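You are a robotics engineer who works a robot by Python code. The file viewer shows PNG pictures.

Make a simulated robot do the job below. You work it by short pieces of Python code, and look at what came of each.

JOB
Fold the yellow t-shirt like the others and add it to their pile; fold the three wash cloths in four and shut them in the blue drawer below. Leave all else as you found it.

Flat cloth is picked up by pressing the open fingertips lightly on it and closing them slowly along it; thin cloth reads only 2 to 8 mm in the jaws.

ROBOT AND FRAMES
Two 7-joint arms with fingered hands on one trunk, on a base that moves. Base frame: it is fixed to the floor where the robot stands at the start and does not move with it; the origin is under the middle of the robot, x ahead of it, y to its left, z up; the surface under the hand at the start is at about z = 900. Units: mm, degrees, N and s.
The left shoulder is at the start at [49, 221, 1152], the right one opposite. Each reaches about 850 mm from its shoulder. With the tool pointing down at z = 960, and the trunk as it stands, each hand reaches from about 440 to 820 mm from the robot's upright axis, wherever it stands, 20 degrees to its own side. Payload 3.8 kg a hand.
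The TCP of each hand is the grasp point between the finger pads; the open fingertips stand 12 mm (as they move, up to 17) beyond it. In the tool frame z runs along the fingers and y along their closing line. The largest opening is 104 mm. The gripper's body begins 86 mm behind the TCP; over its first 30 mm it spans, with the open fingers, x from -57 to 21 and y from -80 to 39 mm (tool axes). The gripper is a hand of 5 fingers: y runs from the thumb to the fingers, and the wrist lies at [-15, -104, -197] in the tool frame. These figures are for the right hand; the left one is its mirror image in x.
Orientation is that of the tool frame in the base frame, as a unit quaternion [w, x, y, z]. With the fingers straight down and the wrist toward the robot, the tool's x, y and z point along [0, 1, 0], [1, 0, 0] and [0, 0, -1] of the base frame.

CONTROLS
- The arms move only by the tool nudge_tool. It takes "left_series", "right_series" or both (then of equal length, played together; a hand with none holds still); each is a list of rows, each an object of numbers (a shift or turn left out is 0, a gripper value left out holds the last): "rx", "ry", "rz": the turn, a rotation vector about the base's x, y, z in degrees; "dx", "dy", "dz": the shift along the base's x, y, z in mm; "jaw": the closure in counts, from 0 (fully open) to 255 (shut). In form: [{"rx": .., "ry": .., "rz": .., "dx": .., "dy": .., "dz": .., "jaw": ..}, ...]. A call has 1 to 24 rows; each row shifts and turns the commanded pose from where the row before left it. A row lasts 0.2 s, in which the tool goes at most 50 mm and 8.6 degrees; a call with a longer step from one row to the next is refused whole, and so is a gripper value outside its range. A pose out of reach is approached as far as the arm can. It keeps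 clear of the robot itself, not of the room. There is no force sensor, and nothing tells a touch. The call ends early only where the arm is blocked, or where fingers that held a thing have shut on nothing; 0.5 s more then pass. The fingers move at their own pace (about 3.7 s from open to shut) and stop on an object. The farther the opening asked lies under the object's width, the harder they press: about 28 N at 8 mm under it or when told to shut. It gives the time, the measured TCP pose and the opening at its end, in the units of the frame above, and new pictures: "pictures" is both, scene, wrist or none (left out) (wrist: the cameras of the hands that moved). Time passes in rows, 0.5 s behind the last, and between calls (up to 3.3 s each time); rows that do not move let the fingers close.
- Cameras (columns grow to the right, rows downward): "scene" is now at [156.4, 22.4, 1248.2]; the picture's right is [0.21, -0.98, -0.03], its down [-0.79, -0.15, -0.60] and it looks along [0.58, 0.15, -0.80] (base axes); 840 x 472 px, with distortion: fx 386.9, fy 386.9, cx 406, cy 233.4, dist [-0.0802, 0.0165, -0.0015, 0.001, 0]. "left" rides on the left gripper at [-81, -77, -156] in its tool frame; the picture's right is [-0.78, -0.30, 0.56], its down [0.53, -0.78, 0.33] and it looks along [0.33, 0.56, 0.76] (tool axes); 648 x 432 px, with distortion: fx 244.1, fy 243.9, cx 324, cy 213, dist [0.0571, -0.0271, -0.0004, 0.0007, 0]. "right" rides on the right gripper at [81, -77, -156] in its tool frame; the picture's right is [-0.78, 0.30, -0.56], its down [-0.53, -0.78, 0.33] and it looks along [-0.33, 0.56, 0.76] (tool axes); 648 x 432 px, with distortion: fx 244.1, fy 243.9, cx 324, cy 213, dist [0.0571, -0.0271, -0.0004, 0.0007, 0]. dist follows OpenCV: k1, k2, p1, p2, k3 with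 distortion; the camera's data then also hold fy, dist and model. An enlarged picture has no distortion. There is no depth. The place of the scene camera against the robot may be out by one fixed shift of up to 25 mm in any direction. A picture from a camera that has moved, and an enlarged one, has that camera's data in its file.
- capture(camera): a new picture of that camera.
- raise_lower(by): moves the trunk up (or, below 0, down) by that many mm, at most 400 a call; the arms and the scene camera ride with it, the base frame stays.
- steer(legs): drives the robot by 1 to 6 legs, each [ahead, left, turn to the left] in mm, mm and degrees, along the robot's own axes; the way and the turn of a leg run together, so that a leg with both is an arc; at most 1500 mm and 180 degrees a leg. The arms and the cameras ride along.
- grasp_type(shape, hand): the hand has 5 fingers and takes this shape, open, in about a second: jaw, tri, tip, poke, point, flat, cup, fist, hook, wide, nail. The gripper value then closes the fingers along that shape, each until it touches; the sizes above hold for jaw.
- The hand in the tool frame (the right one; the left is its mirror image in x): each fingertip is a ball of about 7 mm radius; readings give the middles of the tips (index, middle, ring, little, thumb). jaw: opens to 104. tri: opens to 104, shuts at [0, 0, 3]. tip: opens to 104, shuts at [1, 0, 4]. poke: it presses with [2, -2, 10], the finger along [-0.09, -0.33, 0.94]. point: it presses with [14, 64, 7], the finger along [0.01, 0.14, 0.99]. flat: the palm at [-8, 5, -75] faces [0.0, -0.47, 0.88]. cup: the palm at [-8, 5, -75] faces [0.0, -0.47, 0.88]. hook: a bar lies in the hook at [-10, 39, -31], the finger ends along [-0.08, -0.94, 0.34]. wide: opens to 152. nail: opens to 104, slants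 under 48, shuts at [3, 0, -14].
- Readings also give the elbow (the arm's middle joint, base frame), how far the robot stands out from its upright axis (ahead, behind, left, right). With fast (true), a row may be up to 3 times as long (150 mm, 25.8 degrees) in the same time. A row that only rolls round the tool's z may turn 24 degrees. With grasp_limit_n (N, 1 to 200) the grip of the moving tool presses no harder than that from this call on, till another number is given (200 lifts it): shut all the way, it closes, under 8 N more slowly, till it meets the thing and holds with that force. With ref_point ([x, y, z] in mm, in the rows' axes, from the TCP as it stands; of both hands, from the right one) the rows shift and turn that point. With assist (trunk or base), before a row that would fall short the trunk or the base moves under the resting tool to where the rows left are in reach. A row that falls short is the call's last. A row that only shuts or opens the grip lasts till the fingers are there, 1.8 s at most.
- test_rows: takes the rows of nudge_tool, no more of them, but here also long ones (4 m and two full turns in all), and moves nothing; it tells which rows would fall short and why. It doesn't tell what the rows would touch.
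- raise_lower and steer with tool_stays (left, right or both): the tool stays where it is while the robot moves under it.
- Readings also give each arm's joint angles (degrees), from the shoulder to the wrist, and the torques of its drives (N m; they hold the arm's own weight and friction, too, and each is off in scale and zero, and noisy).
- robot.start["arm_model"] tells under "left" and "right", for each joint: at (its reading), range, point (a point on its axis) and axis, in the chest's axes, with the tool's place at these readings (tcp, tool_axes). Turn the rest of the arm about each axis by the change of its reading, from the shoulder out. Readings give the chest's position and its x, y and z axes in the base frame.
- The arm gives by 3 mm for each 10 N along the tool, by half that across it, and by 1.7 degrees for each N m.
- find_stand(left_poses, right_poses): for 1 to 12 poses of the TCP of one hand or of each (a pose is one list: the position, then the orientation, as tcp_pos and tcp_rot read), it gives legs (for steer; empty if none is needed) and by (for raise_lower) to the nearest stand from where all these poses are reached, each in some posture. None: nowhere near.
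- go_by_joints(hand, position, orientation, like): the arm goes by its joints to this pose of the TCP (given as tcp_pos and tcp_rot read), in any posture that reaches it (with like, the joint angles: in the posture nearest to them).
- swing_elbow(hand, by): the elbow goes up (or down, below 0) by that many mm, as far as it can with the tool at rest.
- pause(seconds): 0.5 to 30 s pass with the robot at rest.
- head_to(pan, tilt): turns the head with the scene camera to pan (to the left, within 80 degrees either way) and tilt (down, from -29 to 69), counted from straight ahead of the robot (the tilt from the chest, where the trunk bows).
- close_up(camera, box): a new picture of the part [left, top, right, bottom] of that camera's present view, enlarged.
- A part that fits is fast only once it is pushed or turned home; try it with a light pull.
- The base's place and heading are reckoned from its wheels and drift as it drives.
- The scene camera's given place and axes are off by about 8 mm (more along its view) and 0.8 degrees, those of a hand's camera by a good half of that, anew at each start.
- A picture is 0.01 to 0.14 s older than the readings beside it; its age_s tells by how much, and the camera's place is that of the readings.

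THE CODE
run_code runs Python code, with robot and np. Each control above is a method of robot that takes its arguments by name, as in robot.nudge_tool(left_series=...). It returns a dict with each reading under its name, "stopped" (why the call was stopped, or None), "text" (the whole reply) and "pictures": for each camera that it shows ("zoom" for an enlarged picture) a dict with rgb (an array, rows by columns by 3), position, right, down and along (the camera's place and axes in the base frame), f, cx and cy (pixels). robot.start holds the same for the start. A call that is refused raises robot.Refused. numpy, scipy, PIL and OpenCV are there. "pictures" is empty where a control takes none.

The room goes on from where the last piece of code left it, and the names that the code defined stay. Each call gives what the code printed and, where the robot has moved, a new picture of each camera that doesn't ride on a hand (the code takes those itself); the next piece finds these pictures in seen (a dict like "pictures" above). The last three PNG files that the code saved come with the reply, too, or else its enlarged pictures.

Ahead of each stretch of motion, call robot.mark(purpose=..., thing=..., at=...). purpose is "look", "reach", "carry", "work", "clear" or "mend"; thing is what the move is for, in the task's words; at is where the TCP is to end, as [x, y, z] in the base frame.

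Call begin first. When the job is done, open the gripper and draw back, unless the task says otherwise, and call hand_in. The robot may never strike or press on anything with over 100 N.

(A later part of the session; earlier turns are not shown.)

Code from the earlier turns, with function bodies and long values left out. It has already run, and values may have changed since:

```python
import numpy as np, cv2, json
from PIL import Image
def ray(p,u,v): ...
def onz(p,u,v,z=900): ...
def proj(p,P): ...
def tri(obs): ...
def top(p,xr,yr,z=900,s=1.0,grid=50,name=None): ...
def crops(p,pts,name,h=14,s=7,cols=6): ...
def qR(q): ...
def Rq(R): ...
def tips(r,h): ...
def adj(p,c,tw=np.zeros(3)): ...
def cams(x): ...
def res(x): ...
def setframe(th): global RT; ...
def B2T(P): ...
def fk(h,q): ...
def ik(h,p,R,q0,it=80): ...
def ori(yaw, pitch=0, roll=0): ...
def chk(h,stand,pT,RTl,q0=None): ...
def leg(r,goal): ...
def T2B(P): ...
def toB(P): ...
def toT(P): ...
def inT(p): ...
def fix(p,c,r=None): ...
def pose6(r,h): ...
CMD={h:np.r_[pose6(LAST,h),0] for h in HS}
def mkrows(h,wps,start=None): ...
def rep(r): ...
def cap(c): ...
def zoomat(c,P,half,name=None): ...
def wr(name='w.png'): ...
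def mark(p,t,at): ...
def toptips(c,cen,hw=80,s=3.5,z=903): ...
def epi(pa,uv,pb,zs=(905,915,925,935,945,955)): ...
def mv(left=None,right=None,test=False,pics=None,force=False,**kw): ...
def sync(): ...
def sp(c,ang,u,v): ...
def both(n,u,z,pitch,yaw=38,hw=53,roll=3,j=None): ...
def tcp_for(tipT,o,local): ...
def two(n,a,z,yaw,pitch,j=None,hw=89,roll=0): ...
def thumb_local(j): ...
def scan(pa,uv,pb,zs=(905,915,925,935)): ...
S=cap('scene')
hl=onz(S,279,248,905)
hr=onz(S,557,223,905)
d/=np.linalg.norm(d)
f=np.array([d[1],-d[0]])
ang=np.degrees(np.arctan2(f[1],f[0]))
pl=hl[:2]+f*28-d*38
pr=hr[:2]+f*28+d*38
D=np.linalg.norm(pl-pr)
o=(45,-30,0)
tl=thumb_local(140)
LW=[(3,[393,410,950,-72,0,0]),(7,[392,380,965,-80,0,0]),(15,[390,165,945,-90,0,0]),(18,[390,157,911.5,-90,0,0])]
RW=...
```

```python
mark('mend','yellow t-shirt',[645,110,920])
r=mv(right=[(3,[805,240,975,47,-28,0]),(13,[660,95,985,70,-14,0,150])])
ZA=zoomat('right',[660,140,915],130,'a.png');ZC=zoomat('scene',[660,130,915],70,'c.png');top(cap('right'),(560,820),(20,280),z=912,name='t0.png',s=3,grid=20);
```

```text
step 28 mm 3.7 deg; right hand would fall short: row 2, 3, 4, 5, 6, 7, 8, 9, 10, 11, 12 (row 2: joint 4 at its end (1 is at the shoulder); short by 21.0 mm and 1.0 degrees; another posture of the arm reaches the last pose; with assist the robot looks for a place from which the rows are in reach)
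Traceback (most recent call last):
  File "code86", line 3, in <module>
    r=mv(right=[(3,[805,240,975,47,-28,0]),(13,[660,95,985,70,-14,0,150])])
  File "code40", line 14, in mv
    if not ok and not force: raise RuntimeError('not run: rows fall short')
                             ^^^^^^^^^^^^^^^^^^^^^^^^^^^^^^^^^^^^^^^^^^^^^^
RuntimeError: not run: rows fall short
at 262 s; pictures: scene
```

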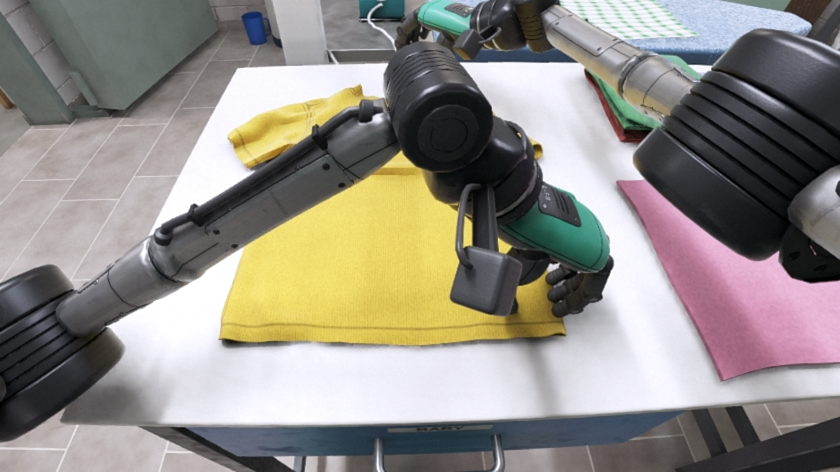

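```python
for w in ([(3,[815,255,965,45,-30,0]),(6,[780,235,985,45,-30,0]),(15,[660,95,985,70,-14,0,150])],
          [(2,[816,255,945,45,-30,0]),(5,[790,245,975,43,-30,0]),(15,[660,95,985,70,-14,0,150])],
          [(3,[824,258,965,42,-33,0]),(7,[780,235,985,42,-30,0]),(16,[660,95,985,70,-14,0,150])],
          [(4,[824,262,970,40,-30,0]),(8,[780,235,985,42,-25,0]),(17,[660,95,985,70,-14,0,150])]):
    mv(right=w,test=True)
```

```text
step 28 mm 4.9 deg; every row is in reach
step 27 mm 4.6 deg; right hand would fall short: row 2, 3, 4, 5, 6, 7, 8, 9, 10, 11, 13 (row 2: joint 4 at its end (1 is at the shoulder); short by 10.0 mm and 0.0 degrees; another posture of the arm reaches the last pose; with assist the robot looks for a place from which the rows are in reach)
step 28 mm 5.2 deg; right hand would fall short: row 2, 3, 4, 5, 6, 7, 8, 9, 10, 11 (row 2: joint 4 at its end (1 is at the shoulder); short by 12.0 mm and 2.0 degrees; another posture of the arm reaches the last pose; with assist the robot looks for a place from which the rows are in reach)
step 28 mm 4.7 deg; every row is in reach
at 262 s; pictures: scene
```

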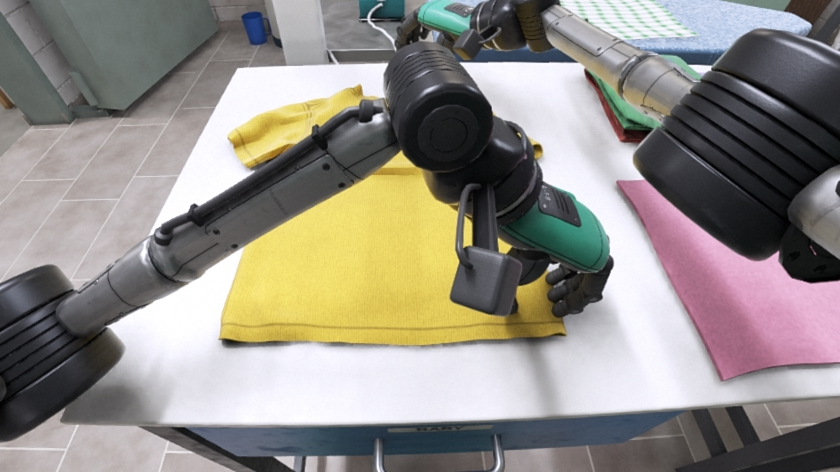

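```python
r=mv(right=[(3,[815,255,965,45,-30,0]),(6,[780,235,985,45,-30,0]),(15,[660,95,985,70,-14,0,150])])
ZA=zoomat('right',[660,140,915],130,'a.png');ZC=zoomat('scene',[660,130,915],70,'c.png');top(cap('right'),(560,820),(20,280),z=912,name='t0.png',s=3,grid=20);
```

```text
left [389.7 156.2 913.3 -90.1  -0.2  -0.1] cmd [390.  157.  911.5 -90.    0.    0.  180. ] w 32.7 tipz [902.8 903.  906.6 917.9 903.2]
    q [57.7, 13.5, -60.6, 110.4, 63.2, -80.0, -10.5] tq [9.66, -1.32, 4.75, 3.4, -0.02, 0.33, -0.01] elb [320.5 550.7 979.1]
right [659.5  95.2 985.   69.8 -14.   -0.1] cmd [660.  95. 985.  70. -14.   0. 150.] w 42.4 tipz [981.2 981.1 984.6 996.8 968.2]
    q [85.3, 46.9, -69.7, 68.2, 119.4, -65.8, -57.6] tq [21.57, -0.93, 5.2, 2.57, 0.77, 0.38, -0.29] elb [ 304.1 -128.5 1117.1]
t 266.0 stopped None chest [  48.7  287.5 1158.8]
at 266 s; pictures: scene, a.png, c.png, t0.png
```

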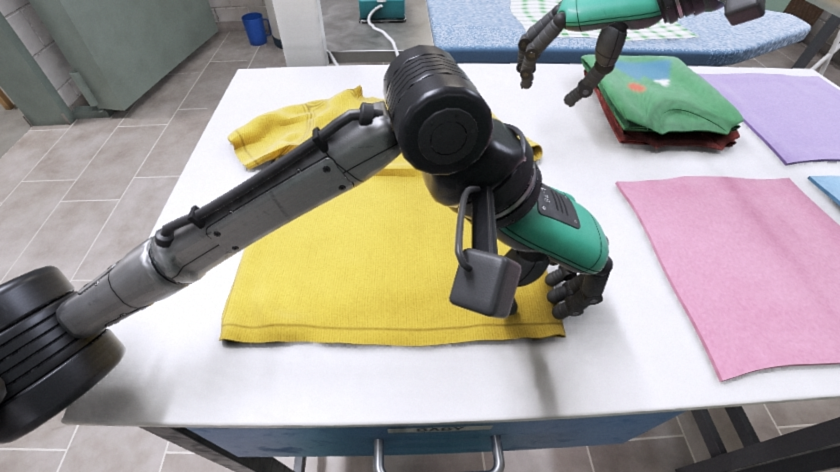

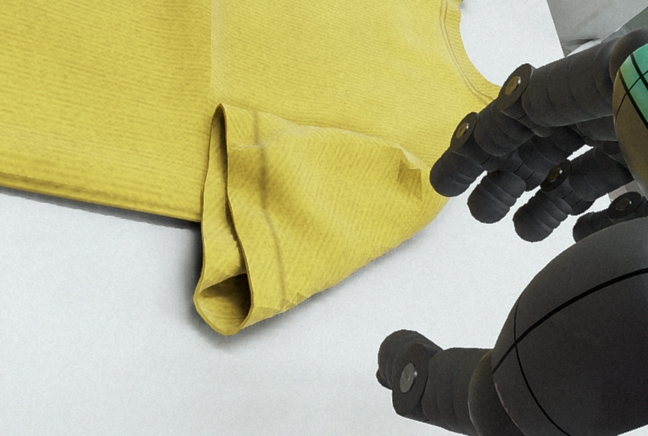

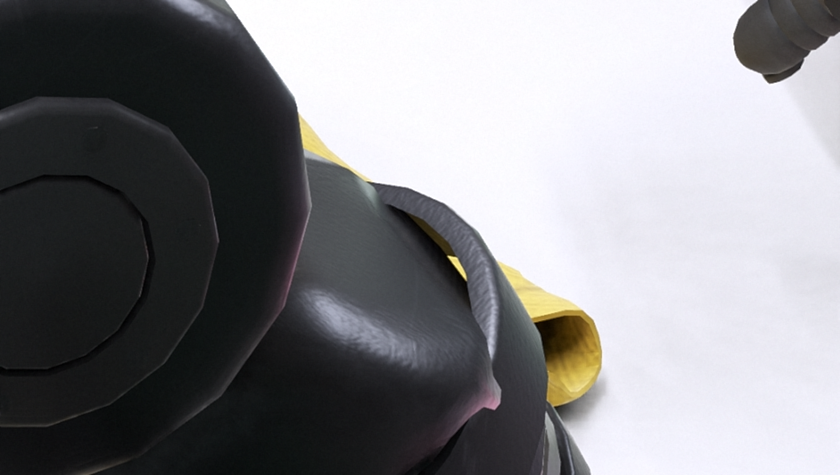

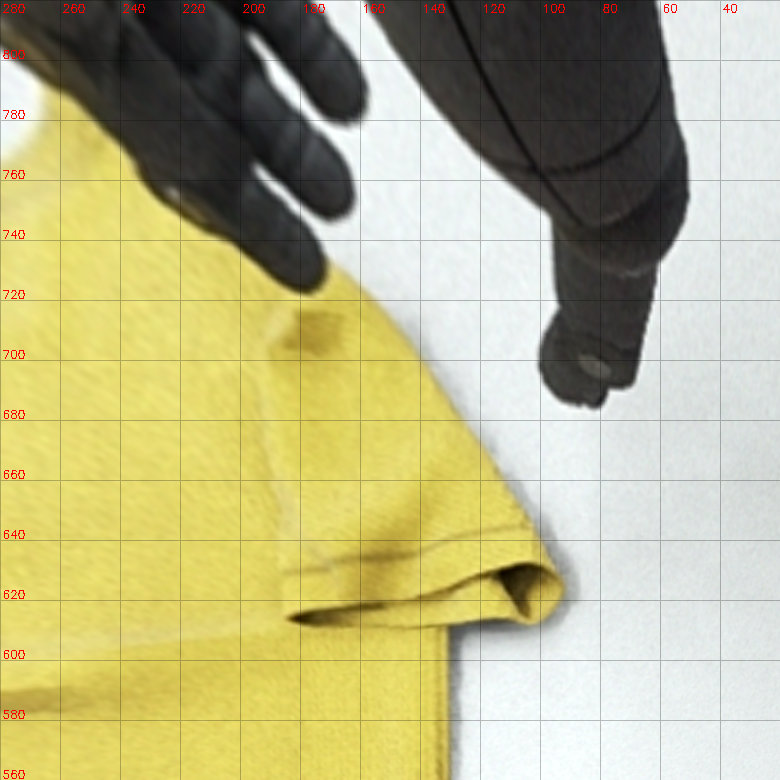

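```python
mark('reach','yellow t-shirt',[636,165,916])
LW=[(2,[389,155,922]),(5,[387,147,920,None,None,None,182]),(9,[387,147,911]),(10,[]),(14,[387,157.5,911,None,None,None,222]),(15,[387,162,911,None,None,None,255]),(17,[387,167,911]),(18,[])]
RW=[(5,[638,150,945,86,0,0,172]),(9,[638,153,915,88,0,0]),(10,[]),(14,[638,162,915,None,None,None,222]),(15,[638,165,915,None,None,None,255]),(18,[])]
r=mv(LW,RW);print(r['left_fingertips'],r['right_fingertips'])
zoomat('right',[638,165,915],110,'a.png');zoomat('left',[387,165,912],90,'b.png')
Image.fromarray(np.hstack([toptips('left',(440,260),hw=200,s=1.6),toptips('right',(640,260),hw=200,s=1.6)])).save('c.png')
```

```text
left [385.8 167.1 912.5 -90.1  -0.2  -0.2] cmd [387. 167. 911. -90.   0.   0. 255.] w 8.6 tipz [901.2 903.5 905.4 917.3 906.2]
    q [56.9, 15.5, -60.0, 112.5, 63.7, -80.3, -10.5] tq [10.67, -1.75, 5.39, 3.75, 0.06, 0.46, 0.06] elb [316.3 561.  975.8]
right [637.5 165.5 916.9  87.8  -0.1   0.1] cmd [638. 165. 915.  88.   0.   0. 255.] w 7.0 tipz [905.8 907.3 909.9 921.8 909.9]
    q [86.9, 32.6, -77.3, 61.6, 111.8, -74.0, -64.3] tq [21.16, -1.93, 3.92, 2.12, 0.45, 0.34, -0.27] elb [ 345.7  -67.  1110.8]
t 270.4 stopped None chest [  48.6  287.6 1158.5]
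[[-1.3, 13.4, 4.3], [11.8, 9.5, 2.0], [28.3, 7.5, 0.0], [42.1, 7.9, -11.9], [-0.2, -1.0, -0.7]] [[3.3, 13.4, 4.1], [-10.3, 10.7, 2.6], [-27.8, 6.8, -0.1], [-42.9, 8.2, -12.0], [1.1, -4.6, 0.0]]
at 270 s; pictures: scene, a.png, b.png, c.png
```

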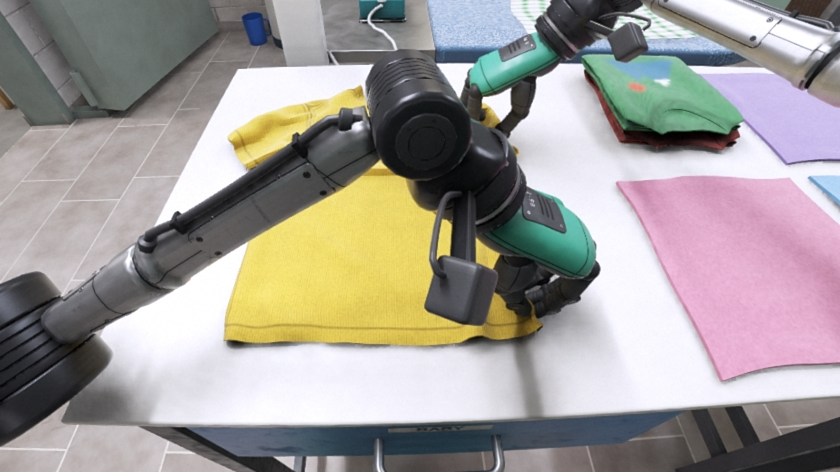

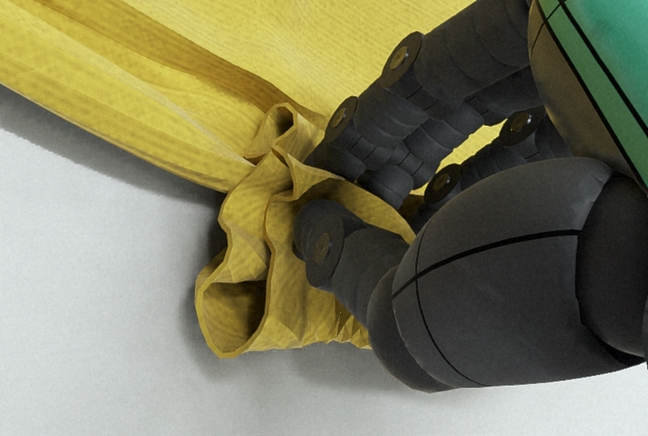

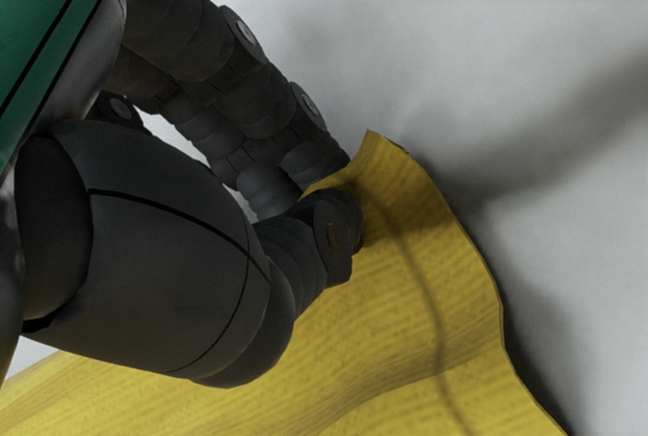

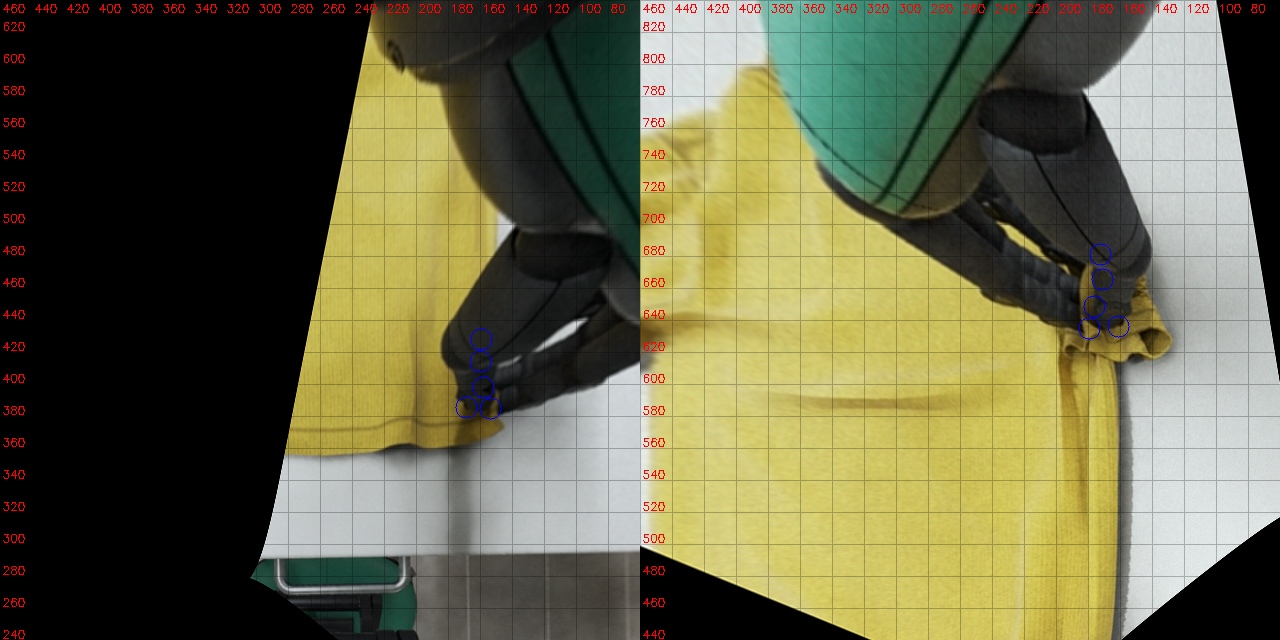

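```python
mark('work','yellow t-shirt',[695,355,935])
LW=[(3,[387,172,928,-90,-4,0]),(7,[387,196,948,-90,-12,0])]
RW=[(3,[642,172,945,84,0,0]),(7,[665,225,985,70,0,0])]
r=mv(LW,RW);print(r['left_fingertips'],r['right_fingertips'])
zoomat('right',[660,220,950],150,'a.png');wr()
```

```text
left [388.7 196.8 948.2 -89.7 -11.9   0. ] cmd [387. 196. 948. -90. -12.   0. 255.] w 4.3 tipz [938.5 939.3 940.9 954.  940.6]
    q [50.9, 24.5, -50.6, 121.1, 70.8, -73.8, -15.5] tq [9.5, -2.83, 5.01, 5.52, 1.22, 0.75, 0.26] elb [291.3 608.2 964.9]
right [663.8 225.7 985.1  70.    0.1   0.3] cmd [665. 225. 985.  70.   0.   0. 255.] w 0.8 tipz [972.7 974.4 977.8 989.2 976.9]
    q [95.2, 27.3, -79.9, 63.5, 105.9, -67.0, -37.6] tq [26.12, -2.17, 5.51, 0.5, 0.1, 1.28, -0.34] elb [ 360.7  -42.6 1145.9]
t 272.4 stopped None chest [  49.2  287.4 1157.8]
[[-6.7, 12.9, 5.5], [10.0, 9.2, 3.9], [28.5, 5.2, 1.4], [42.6, 5.9, -11.8], [-2.7, -1.7, 0.3]] [[5.1, 10.7, 5.4], [-10.9, 8.8, 3.6], [-27.6, 1.6, 0.1], [-42.5, 5.8, -11.4], [2.3, -2.8, 1.2]]
at 273 s; pictures: scene, a.png, w.png
```

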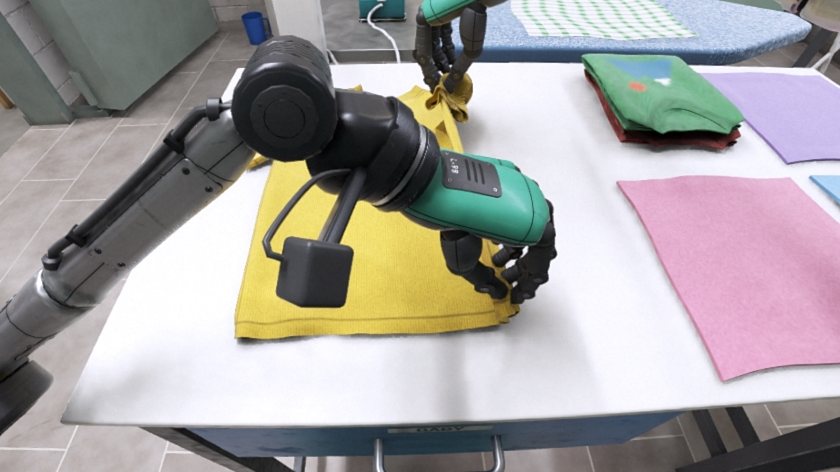

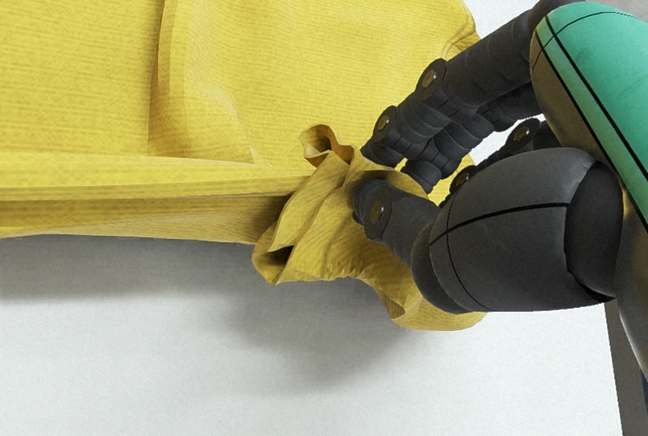

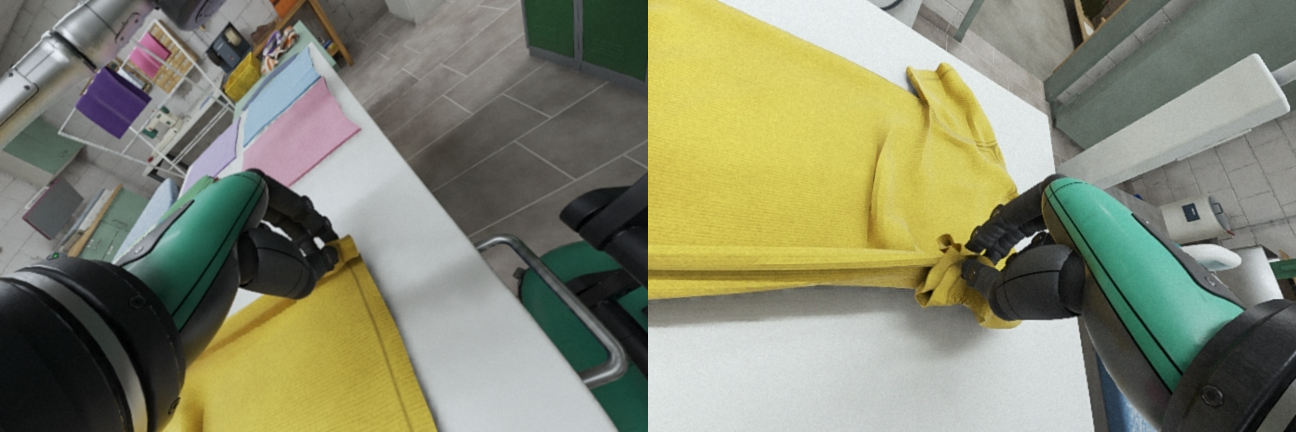

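```python
mark('work','yellow t-shirt',[636,243,928])
LW=[(3,[387,215,946,-90,-18,0]),(7,[387,240,928,-90,-25,0])]
RW=[(3,[642,234,965,76,0,0]),(7,[634,244,928,84,0,0])]
r=mv(LW,RW,quiet=True)
top(cap('scene'),(280,900),(0,600),z=905,name='t0.png',s=1.4)
Image.fromarray(np.hstack([toptips('left',(440,260),hw=200,s=1.6),toptips('right',(640,260),hw=200,s=1.6)])).save('c.png');wr()
```

```text
at 275 s; pictures: scene, t0.png, c.png, w.png
```

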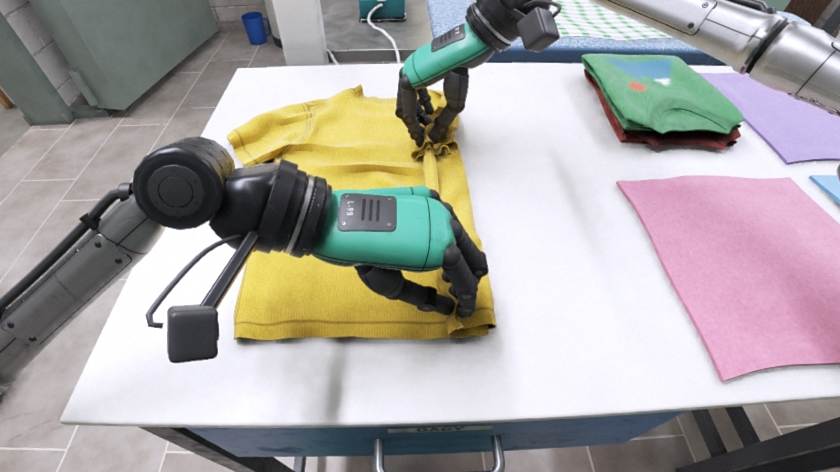

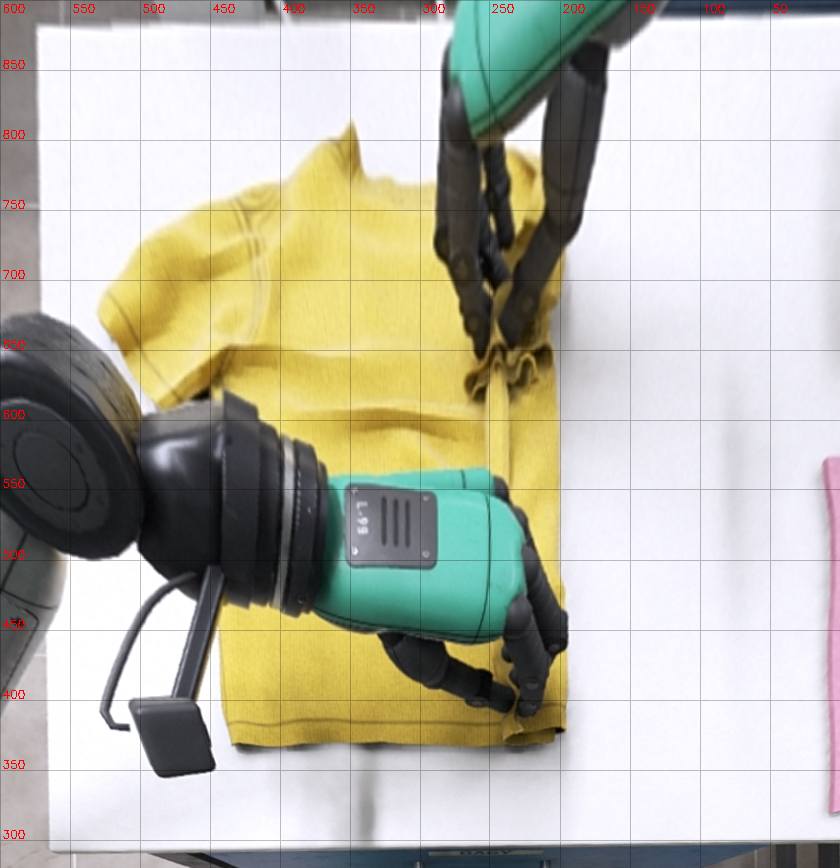

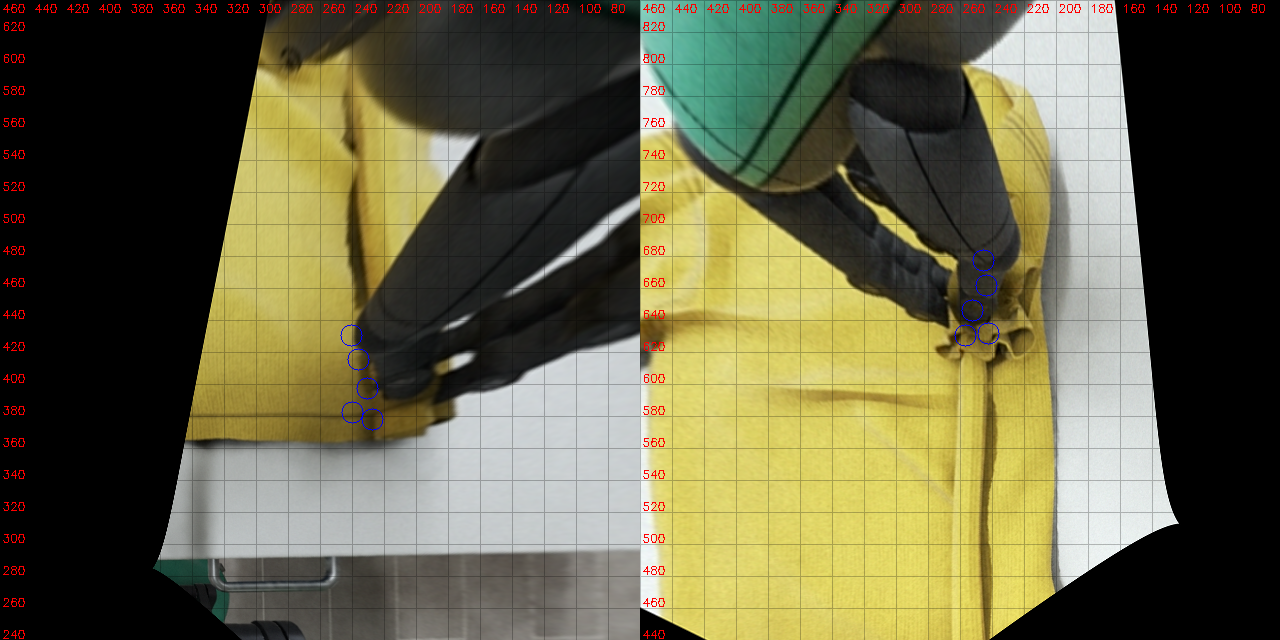

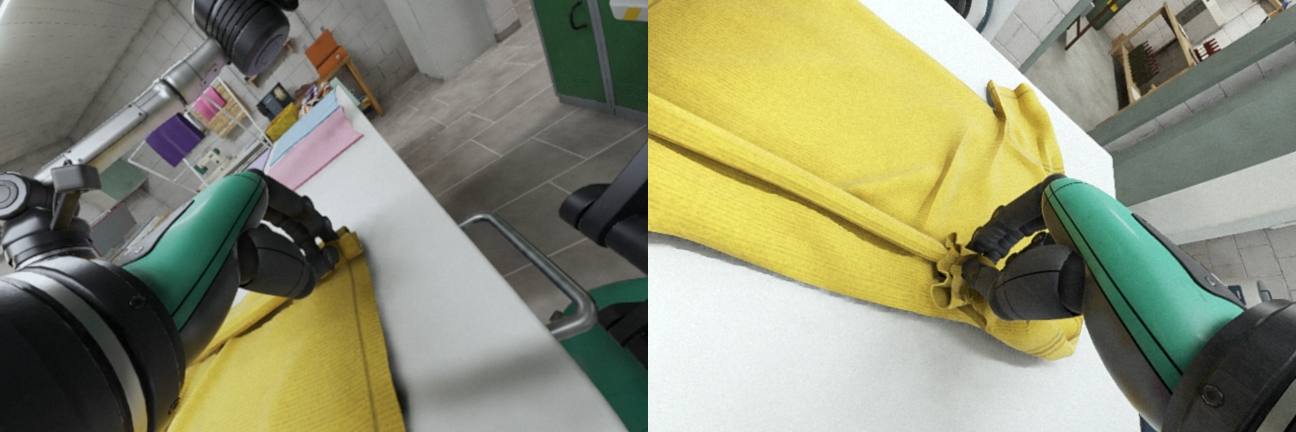

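```python
import inspect
print(CMD)
p=cap('scene')
top(p,(300,900),(60,600),903,1.6,50,'t.png')
```

```text
{'left': array([387., 240., 928., -90., -25.,   0., 255.]), 'right': array([634., 244., 928.,  84.,   0.,   0., 255.])}
at 275 s; pictures: t.png
```

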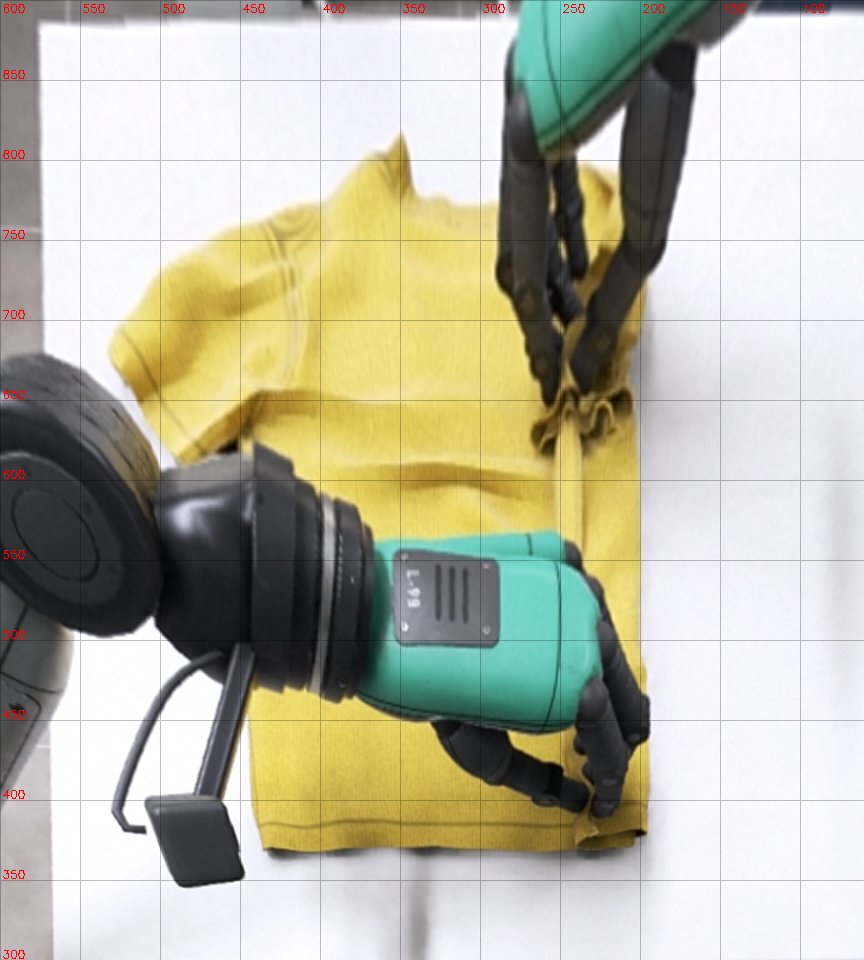

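```python
wr()
z=zoomat('scene',np.array([640,240,915]),70,'z.png')
Image.fromarray(cap('scene')['rgb']).save('s.png')
```

```text
at 275 s; pictures: w.png, z.png, s.png
```

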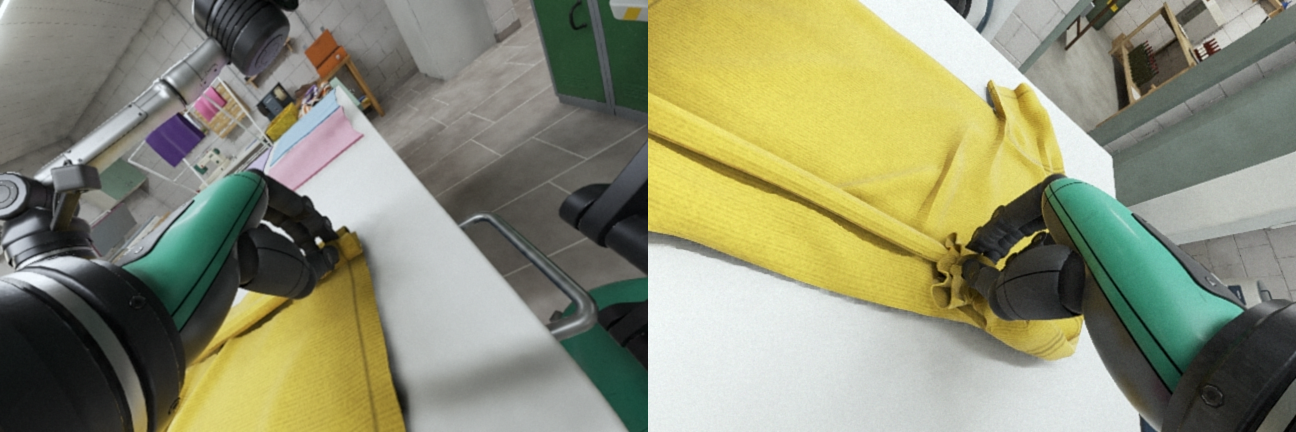

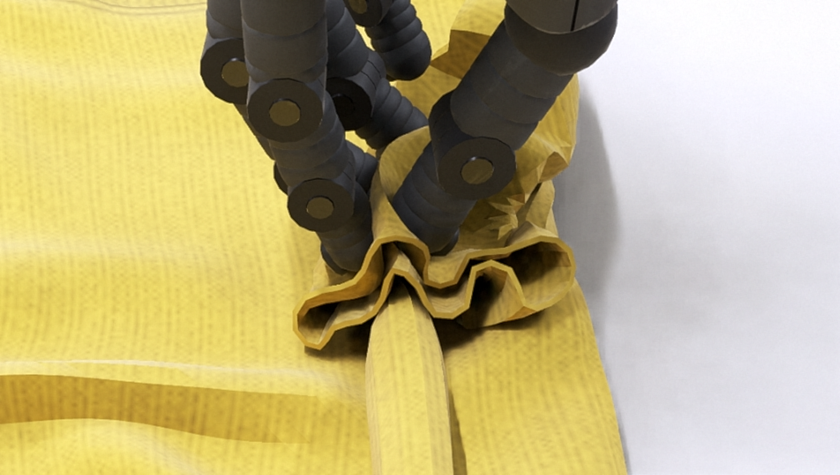

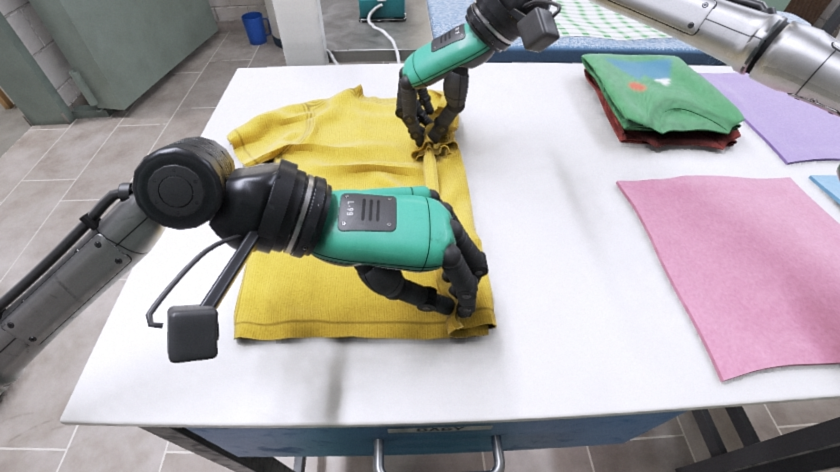

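```python
mark('clear','yellow t-shirt',[640,290,985])
L=[(2,[387,250,926,-90,-25,0,205]),(5,[387,285,926,-90,-25,0,175]),(9,[392,330,990,-85,-20,0,150])]
R=[(2,[634,254,926,84,0,0,205]),(5,[634,288,927,84,0,0,175]),(9,[632,300,990,80,0,0,150])]
r=mv(left=L,right=R)
p=cap('scene');top(p,(300,900),(60,600),903,1.6,50,'t.png');wr()
```

```text
left [391.3 329.9 989.8 -84.8 -19.8   0. ] cmd [392. 330. 990. -85. -20.   0. 150.] w 42.1 tipz [ 988.5  988.3  992.2 1003.9  969.9]
    q [36.7, 50.9, -26.5, 133.2, 94.5, -66.9, -26.9] tq [9.08, 3.64, 5.85, 3.2, 0.47, 1.11, 0.13] elb [207.1 726.5 994.9]
right [632.  300.3 990.6  79.9   0.3   0. ] cmd [632. 300. 990.  80.   0.   0. 150.] w 39.4 tipz [979.7 979.6 983.8 995.4 980.7]
    q [96.1, 20.1, -80.4, 64.3, 107.1, -68.1, -39.3] tq [23.48, -2.24, 5.27, 1.23, 0.51, 0.5, -0.32] elb [ 372.5   -7.1 1149.1]
t 277.0 stopped None chest [  49.1  287.6 1157.3]
at 277 s; pictures: scene, t.png, w.png
```

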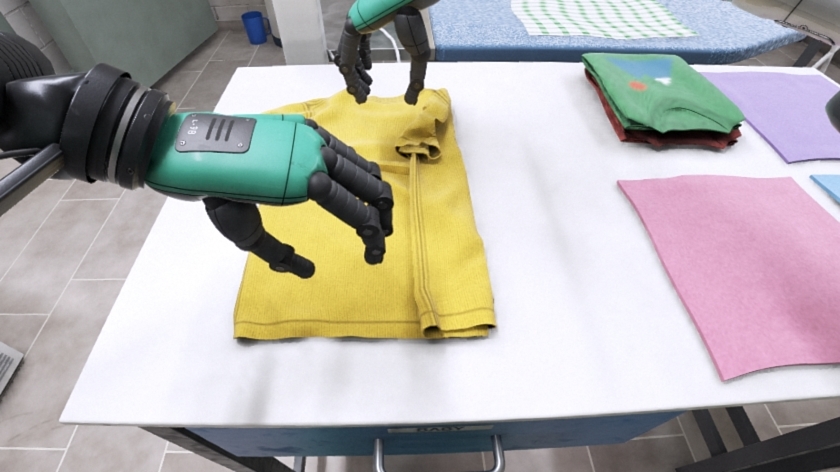

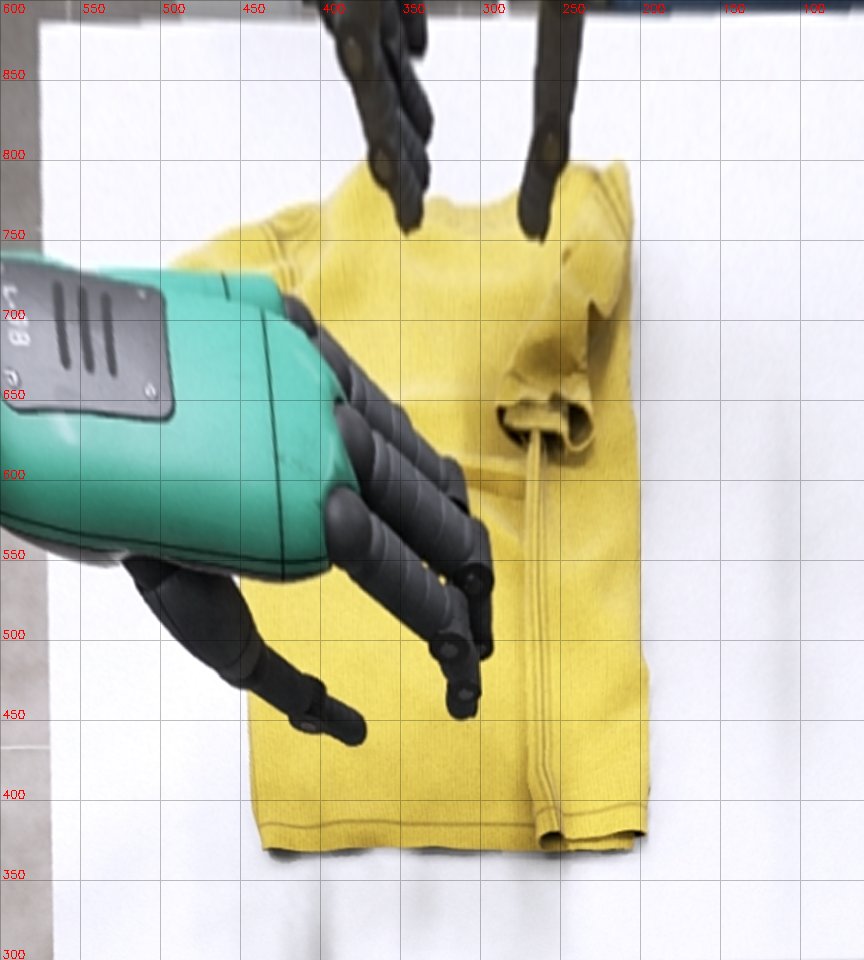

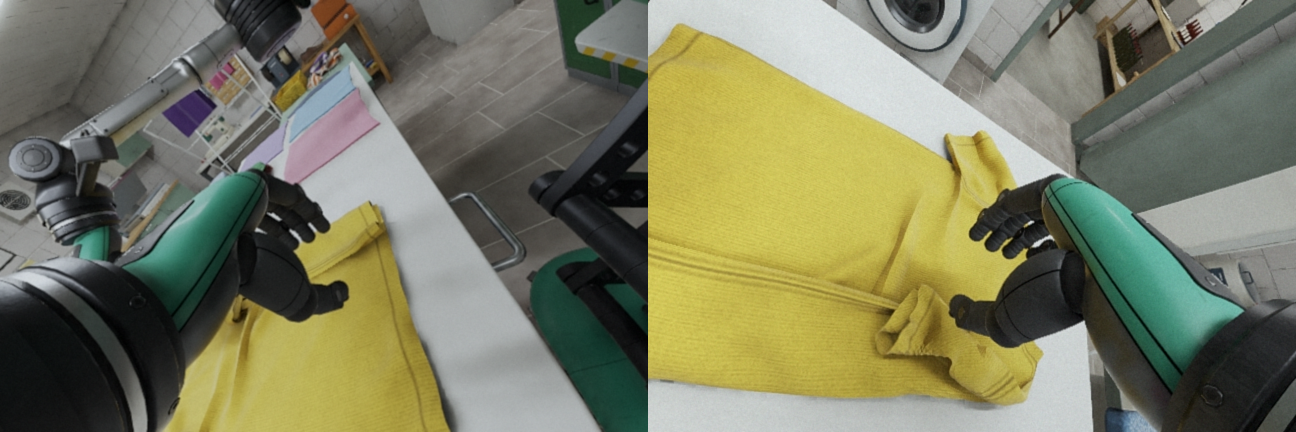

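```python
z1=zoomat('scene',np.array([690,255,915]),70,'z.png')
z2=zoomat('right',np.array([690,255,915]),110,'z2.png')
top(z1,(580,830),(150,400),912,3.5,20,'t.png')
```

```text
at 277 s; pictures: z.png, z2.png, t.png
```

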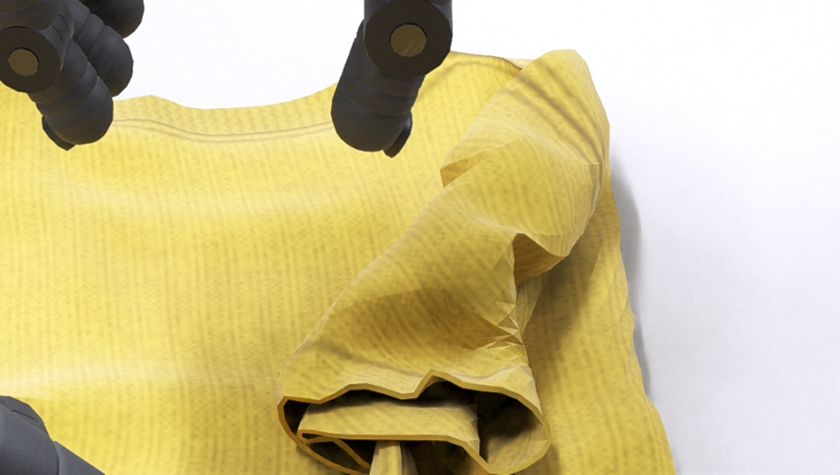

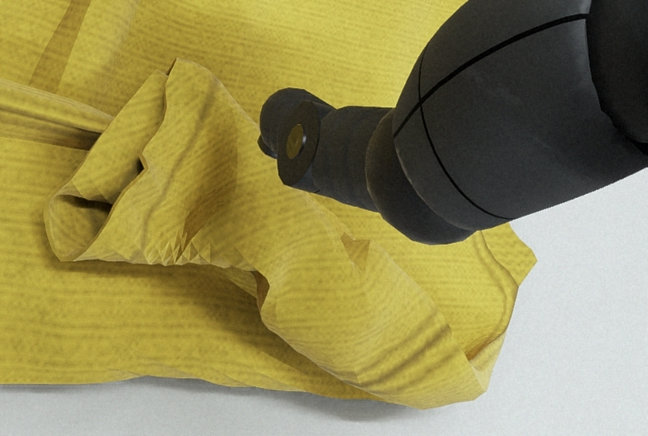

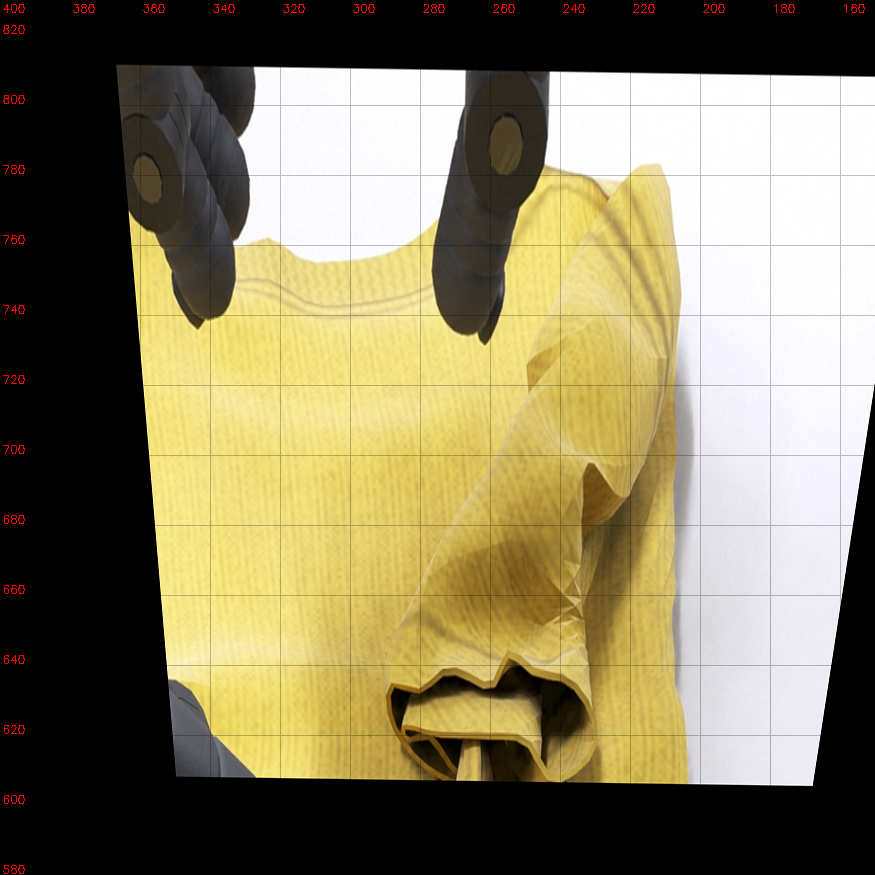

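```python
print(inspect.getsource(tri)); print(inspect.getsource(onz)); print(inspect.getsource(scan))
for n,a,b in (('C1',(280,402),(178,60)),('C2',(549,440),(50,215)),('sh',(565,50),(487,398)),('notch',(516,236),(258,272)),('kink',(442,172),(343,236)),('cuffmid',(431,373),(141,160))):
    print(n,tri(z1,a,z2,b) if tri.__code__.co_argcount==4 else tri([(z1,a),(z2,b)]))
```

```text
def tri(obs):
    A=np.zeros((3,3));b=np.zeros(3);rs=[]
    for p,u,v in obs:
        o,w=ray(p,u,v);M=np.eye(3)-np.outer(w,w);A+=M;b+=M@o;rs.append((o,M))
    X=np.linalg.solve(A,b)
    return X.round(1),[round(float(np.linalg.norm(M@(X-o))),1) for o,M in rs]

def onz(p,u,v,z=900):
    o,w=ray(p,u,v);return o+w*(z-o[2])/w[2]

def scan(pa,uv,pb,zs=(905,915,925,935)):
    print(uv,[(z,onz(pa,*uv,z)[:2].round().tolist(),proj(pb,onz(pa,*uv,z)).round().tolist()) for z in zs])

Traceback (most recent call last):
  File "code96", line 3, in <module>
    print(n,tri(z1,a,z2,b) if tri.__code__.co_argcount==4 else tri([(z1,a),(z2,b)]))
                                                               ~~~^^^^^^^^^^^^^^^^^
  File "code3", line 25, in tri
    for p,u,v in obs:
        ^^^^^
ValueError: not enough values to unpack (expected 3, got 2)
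at 277 s; pictures: none, as the robot has not moved
```

```python
for n,a,b in (('C1',(280,402),(178,60)),('C2',(549,440),(50,215)),('sh',(565,50),(487,398)),('notch',(516,236),(258,272)),('kink',(442,172),(343,236)),('cuffmid',(431,373),(141,160))):
    print(n,tri([(z1,*a),(z2,*b)]))
```

```text
C1 (array([622. , 289.6, 920.4]), [0.7, 0.7])
C2 (array([594.8, 237.6, 931.2]), [4.7, 4.7])
sh (array([758.7, 215.2, 925.4]), [1.5, 1.5])
notch (array([653.3, 237.5, 940.6]), [0.8, 0.8])
kink (array([681.1, 251.6, 939.1]), [0.2, 0.2])
cuffmid (array([614.1, 258. , 933.6]), [1.3, 1.3])
at 277 s; pictures: none, as the robot has not moved
```

```python
mark('reach','yellow t-shirt sleeve',[637,280,926])
R=[(4,[637,282,926,70,0,0,150]),(8,[636,278,925,70,0,0,222]),(9,[636,278,925,70,0,0,255]),(12,[636,278,925,70,0,0,255])]
r=mv(right=R)
mark('work','yellow t-shirt sleeve',[684,340,932])
r=mv(right=[(3,[655,303,942,68,0,0,255])])
z1=zoomat('scene',np.array([670,280,915]),80,'z.png')
z2=zoomat('right',np.array([660,270,915]),130,'z2.png')
```

```text
left [391.5 329.9 989.9 -84.8 -19.8   0. ] cmd [392. 330. 990. -85. -20.   0. 150.] w 42.1 tipz [ 988.6  988.9  992.3 1004.   970. ]
    q [36.6, 50.9, -26.6, 133.1, 94.4, -66.8, -27.0] tq [8.87, 3.27, 5.95, 3.26, 0.49, 1.01, 0.11] elb [207.1 726.5 994.9]
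right [636.2 278.4 924.9  69.8   0.1   0.2] cmd [636. 278. 925.  70.   0.   0. 255.] w 5.1 tipz [913.7 914.6 917.  929.8 918.6]
    q [90.9, 25.9, -84.2, 71.2, 100.9, -57.7, -29.9] tq [23.4, -2.32, 5.68, 1.63, 0.46, 0.58, -0.3] elb [ 361.9  -34.9 1123. ]
t 280.8 stopped None chest [  49.3  287.6 1157.8]
left [391.5 329.7 990.  -84.8 -19.8   0. ] cmd [392. 330. 990. -85. -20.   0. 150.] w 42.1 tipz [ 988.7  989.   992.4 1004.1  970.1]
    q [36.6, 50.9, -26.6, 133.1, 94.4, -66.8, -27.0] tq [8.25, 3.63, 6.11, 3.34, 0.51, 1.03, 0.06] elb [207.1 726.5 994.9]
right [655.1 302.9 942.3  67.8   0.    0. ] cmd [655. 303. 942.  68.   0.   0. 255.] w 2.7 tipz [930.4 933.1 934.7 947.7 936.5]
    q [92.6, 19.6, -83.5, 63.8, 100.3, -58.7, -28.6] tq [23.56, -2.78, 5.28, 1.59, 0.38, 0.68, -0.35] elb [ 371.7   -5.  1130.8]
t 282.0 stopped None chest [  49.3  287.5 1157.8]
at 282 s; pictures: scene, z.png, z2.png
```

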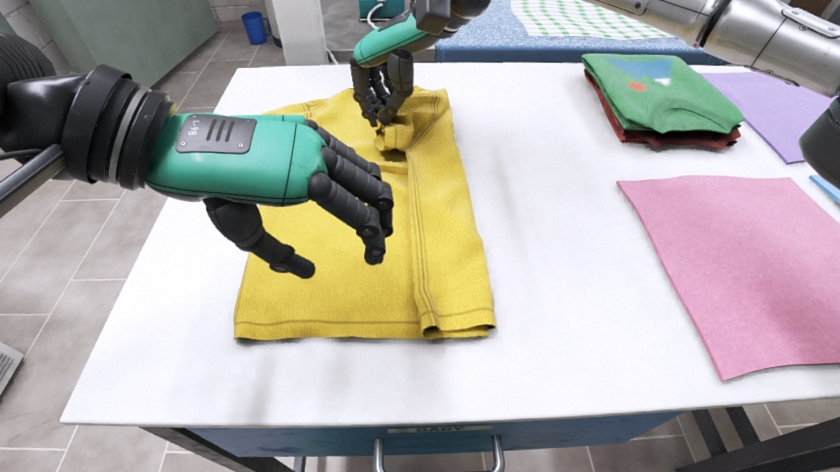

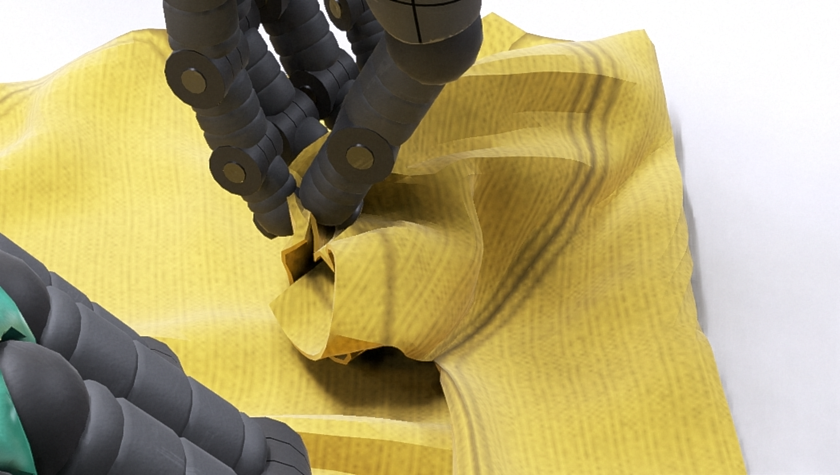

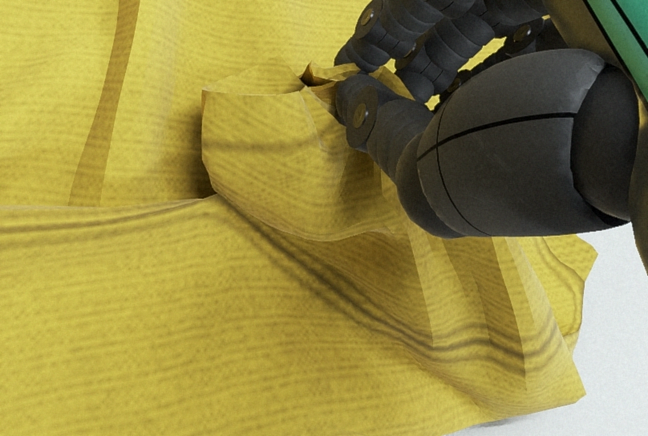

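```python
import linecache
mark('work','yellow t-shirt sleeve',[684,338,928])
R=[(4,[683,336,929,64,0,0,255]),(6,[688,345,927,64,0,0,205]),(9,[698,364,930,64,0,0,170]),(13,[670,375,990,70,0,0,150])]
L=[(6,[450,440,1010,-75,-10,0,150]),(13,[600,520,1000,-62,0,0,150])]
r=mv(left=L,right=R)
p=cap('scene');top(p,(300,900),(60,600),903,1.6,50,'t.png');wr()
```

```text
left [599.7 520.4 999.7 -62.2   0.    0. ] cmd [ 600.  520. 1000.  -62.    0.    0.  150.] w 42.1 tipz [ 988.8  988.6  992.3 1004.1  989.4]
    q [63.9, 46.3, -32.2, 87.4, 85.2, -88.1, -34.4] tq [13.28, 3.69, 7.27, 4.34, 0.52, 0.82, 0.1] elb [ 280.8  708.2 1054.9]
right [670.3 375.1 990.4  70.    0.1   0.2] cmd [670. 375. 990.  70.   0.   0. 150.] w 42.7 tipz [979.1 979.6 983.9 995.9 980.5]
    q [97.8, 2.3, -81.4, 42.9, 103.3, -64.2, -33.2] tq [24.51, -2.58, 3.92, 1.28, 0.45, 0.55, -0.33] elb [ 380.7   83.5 1158. ]
t 285.3 stopped None chest [  49.2  287.8 1157.8]
at 285 s; pictures: scene, t.png, w.png
```

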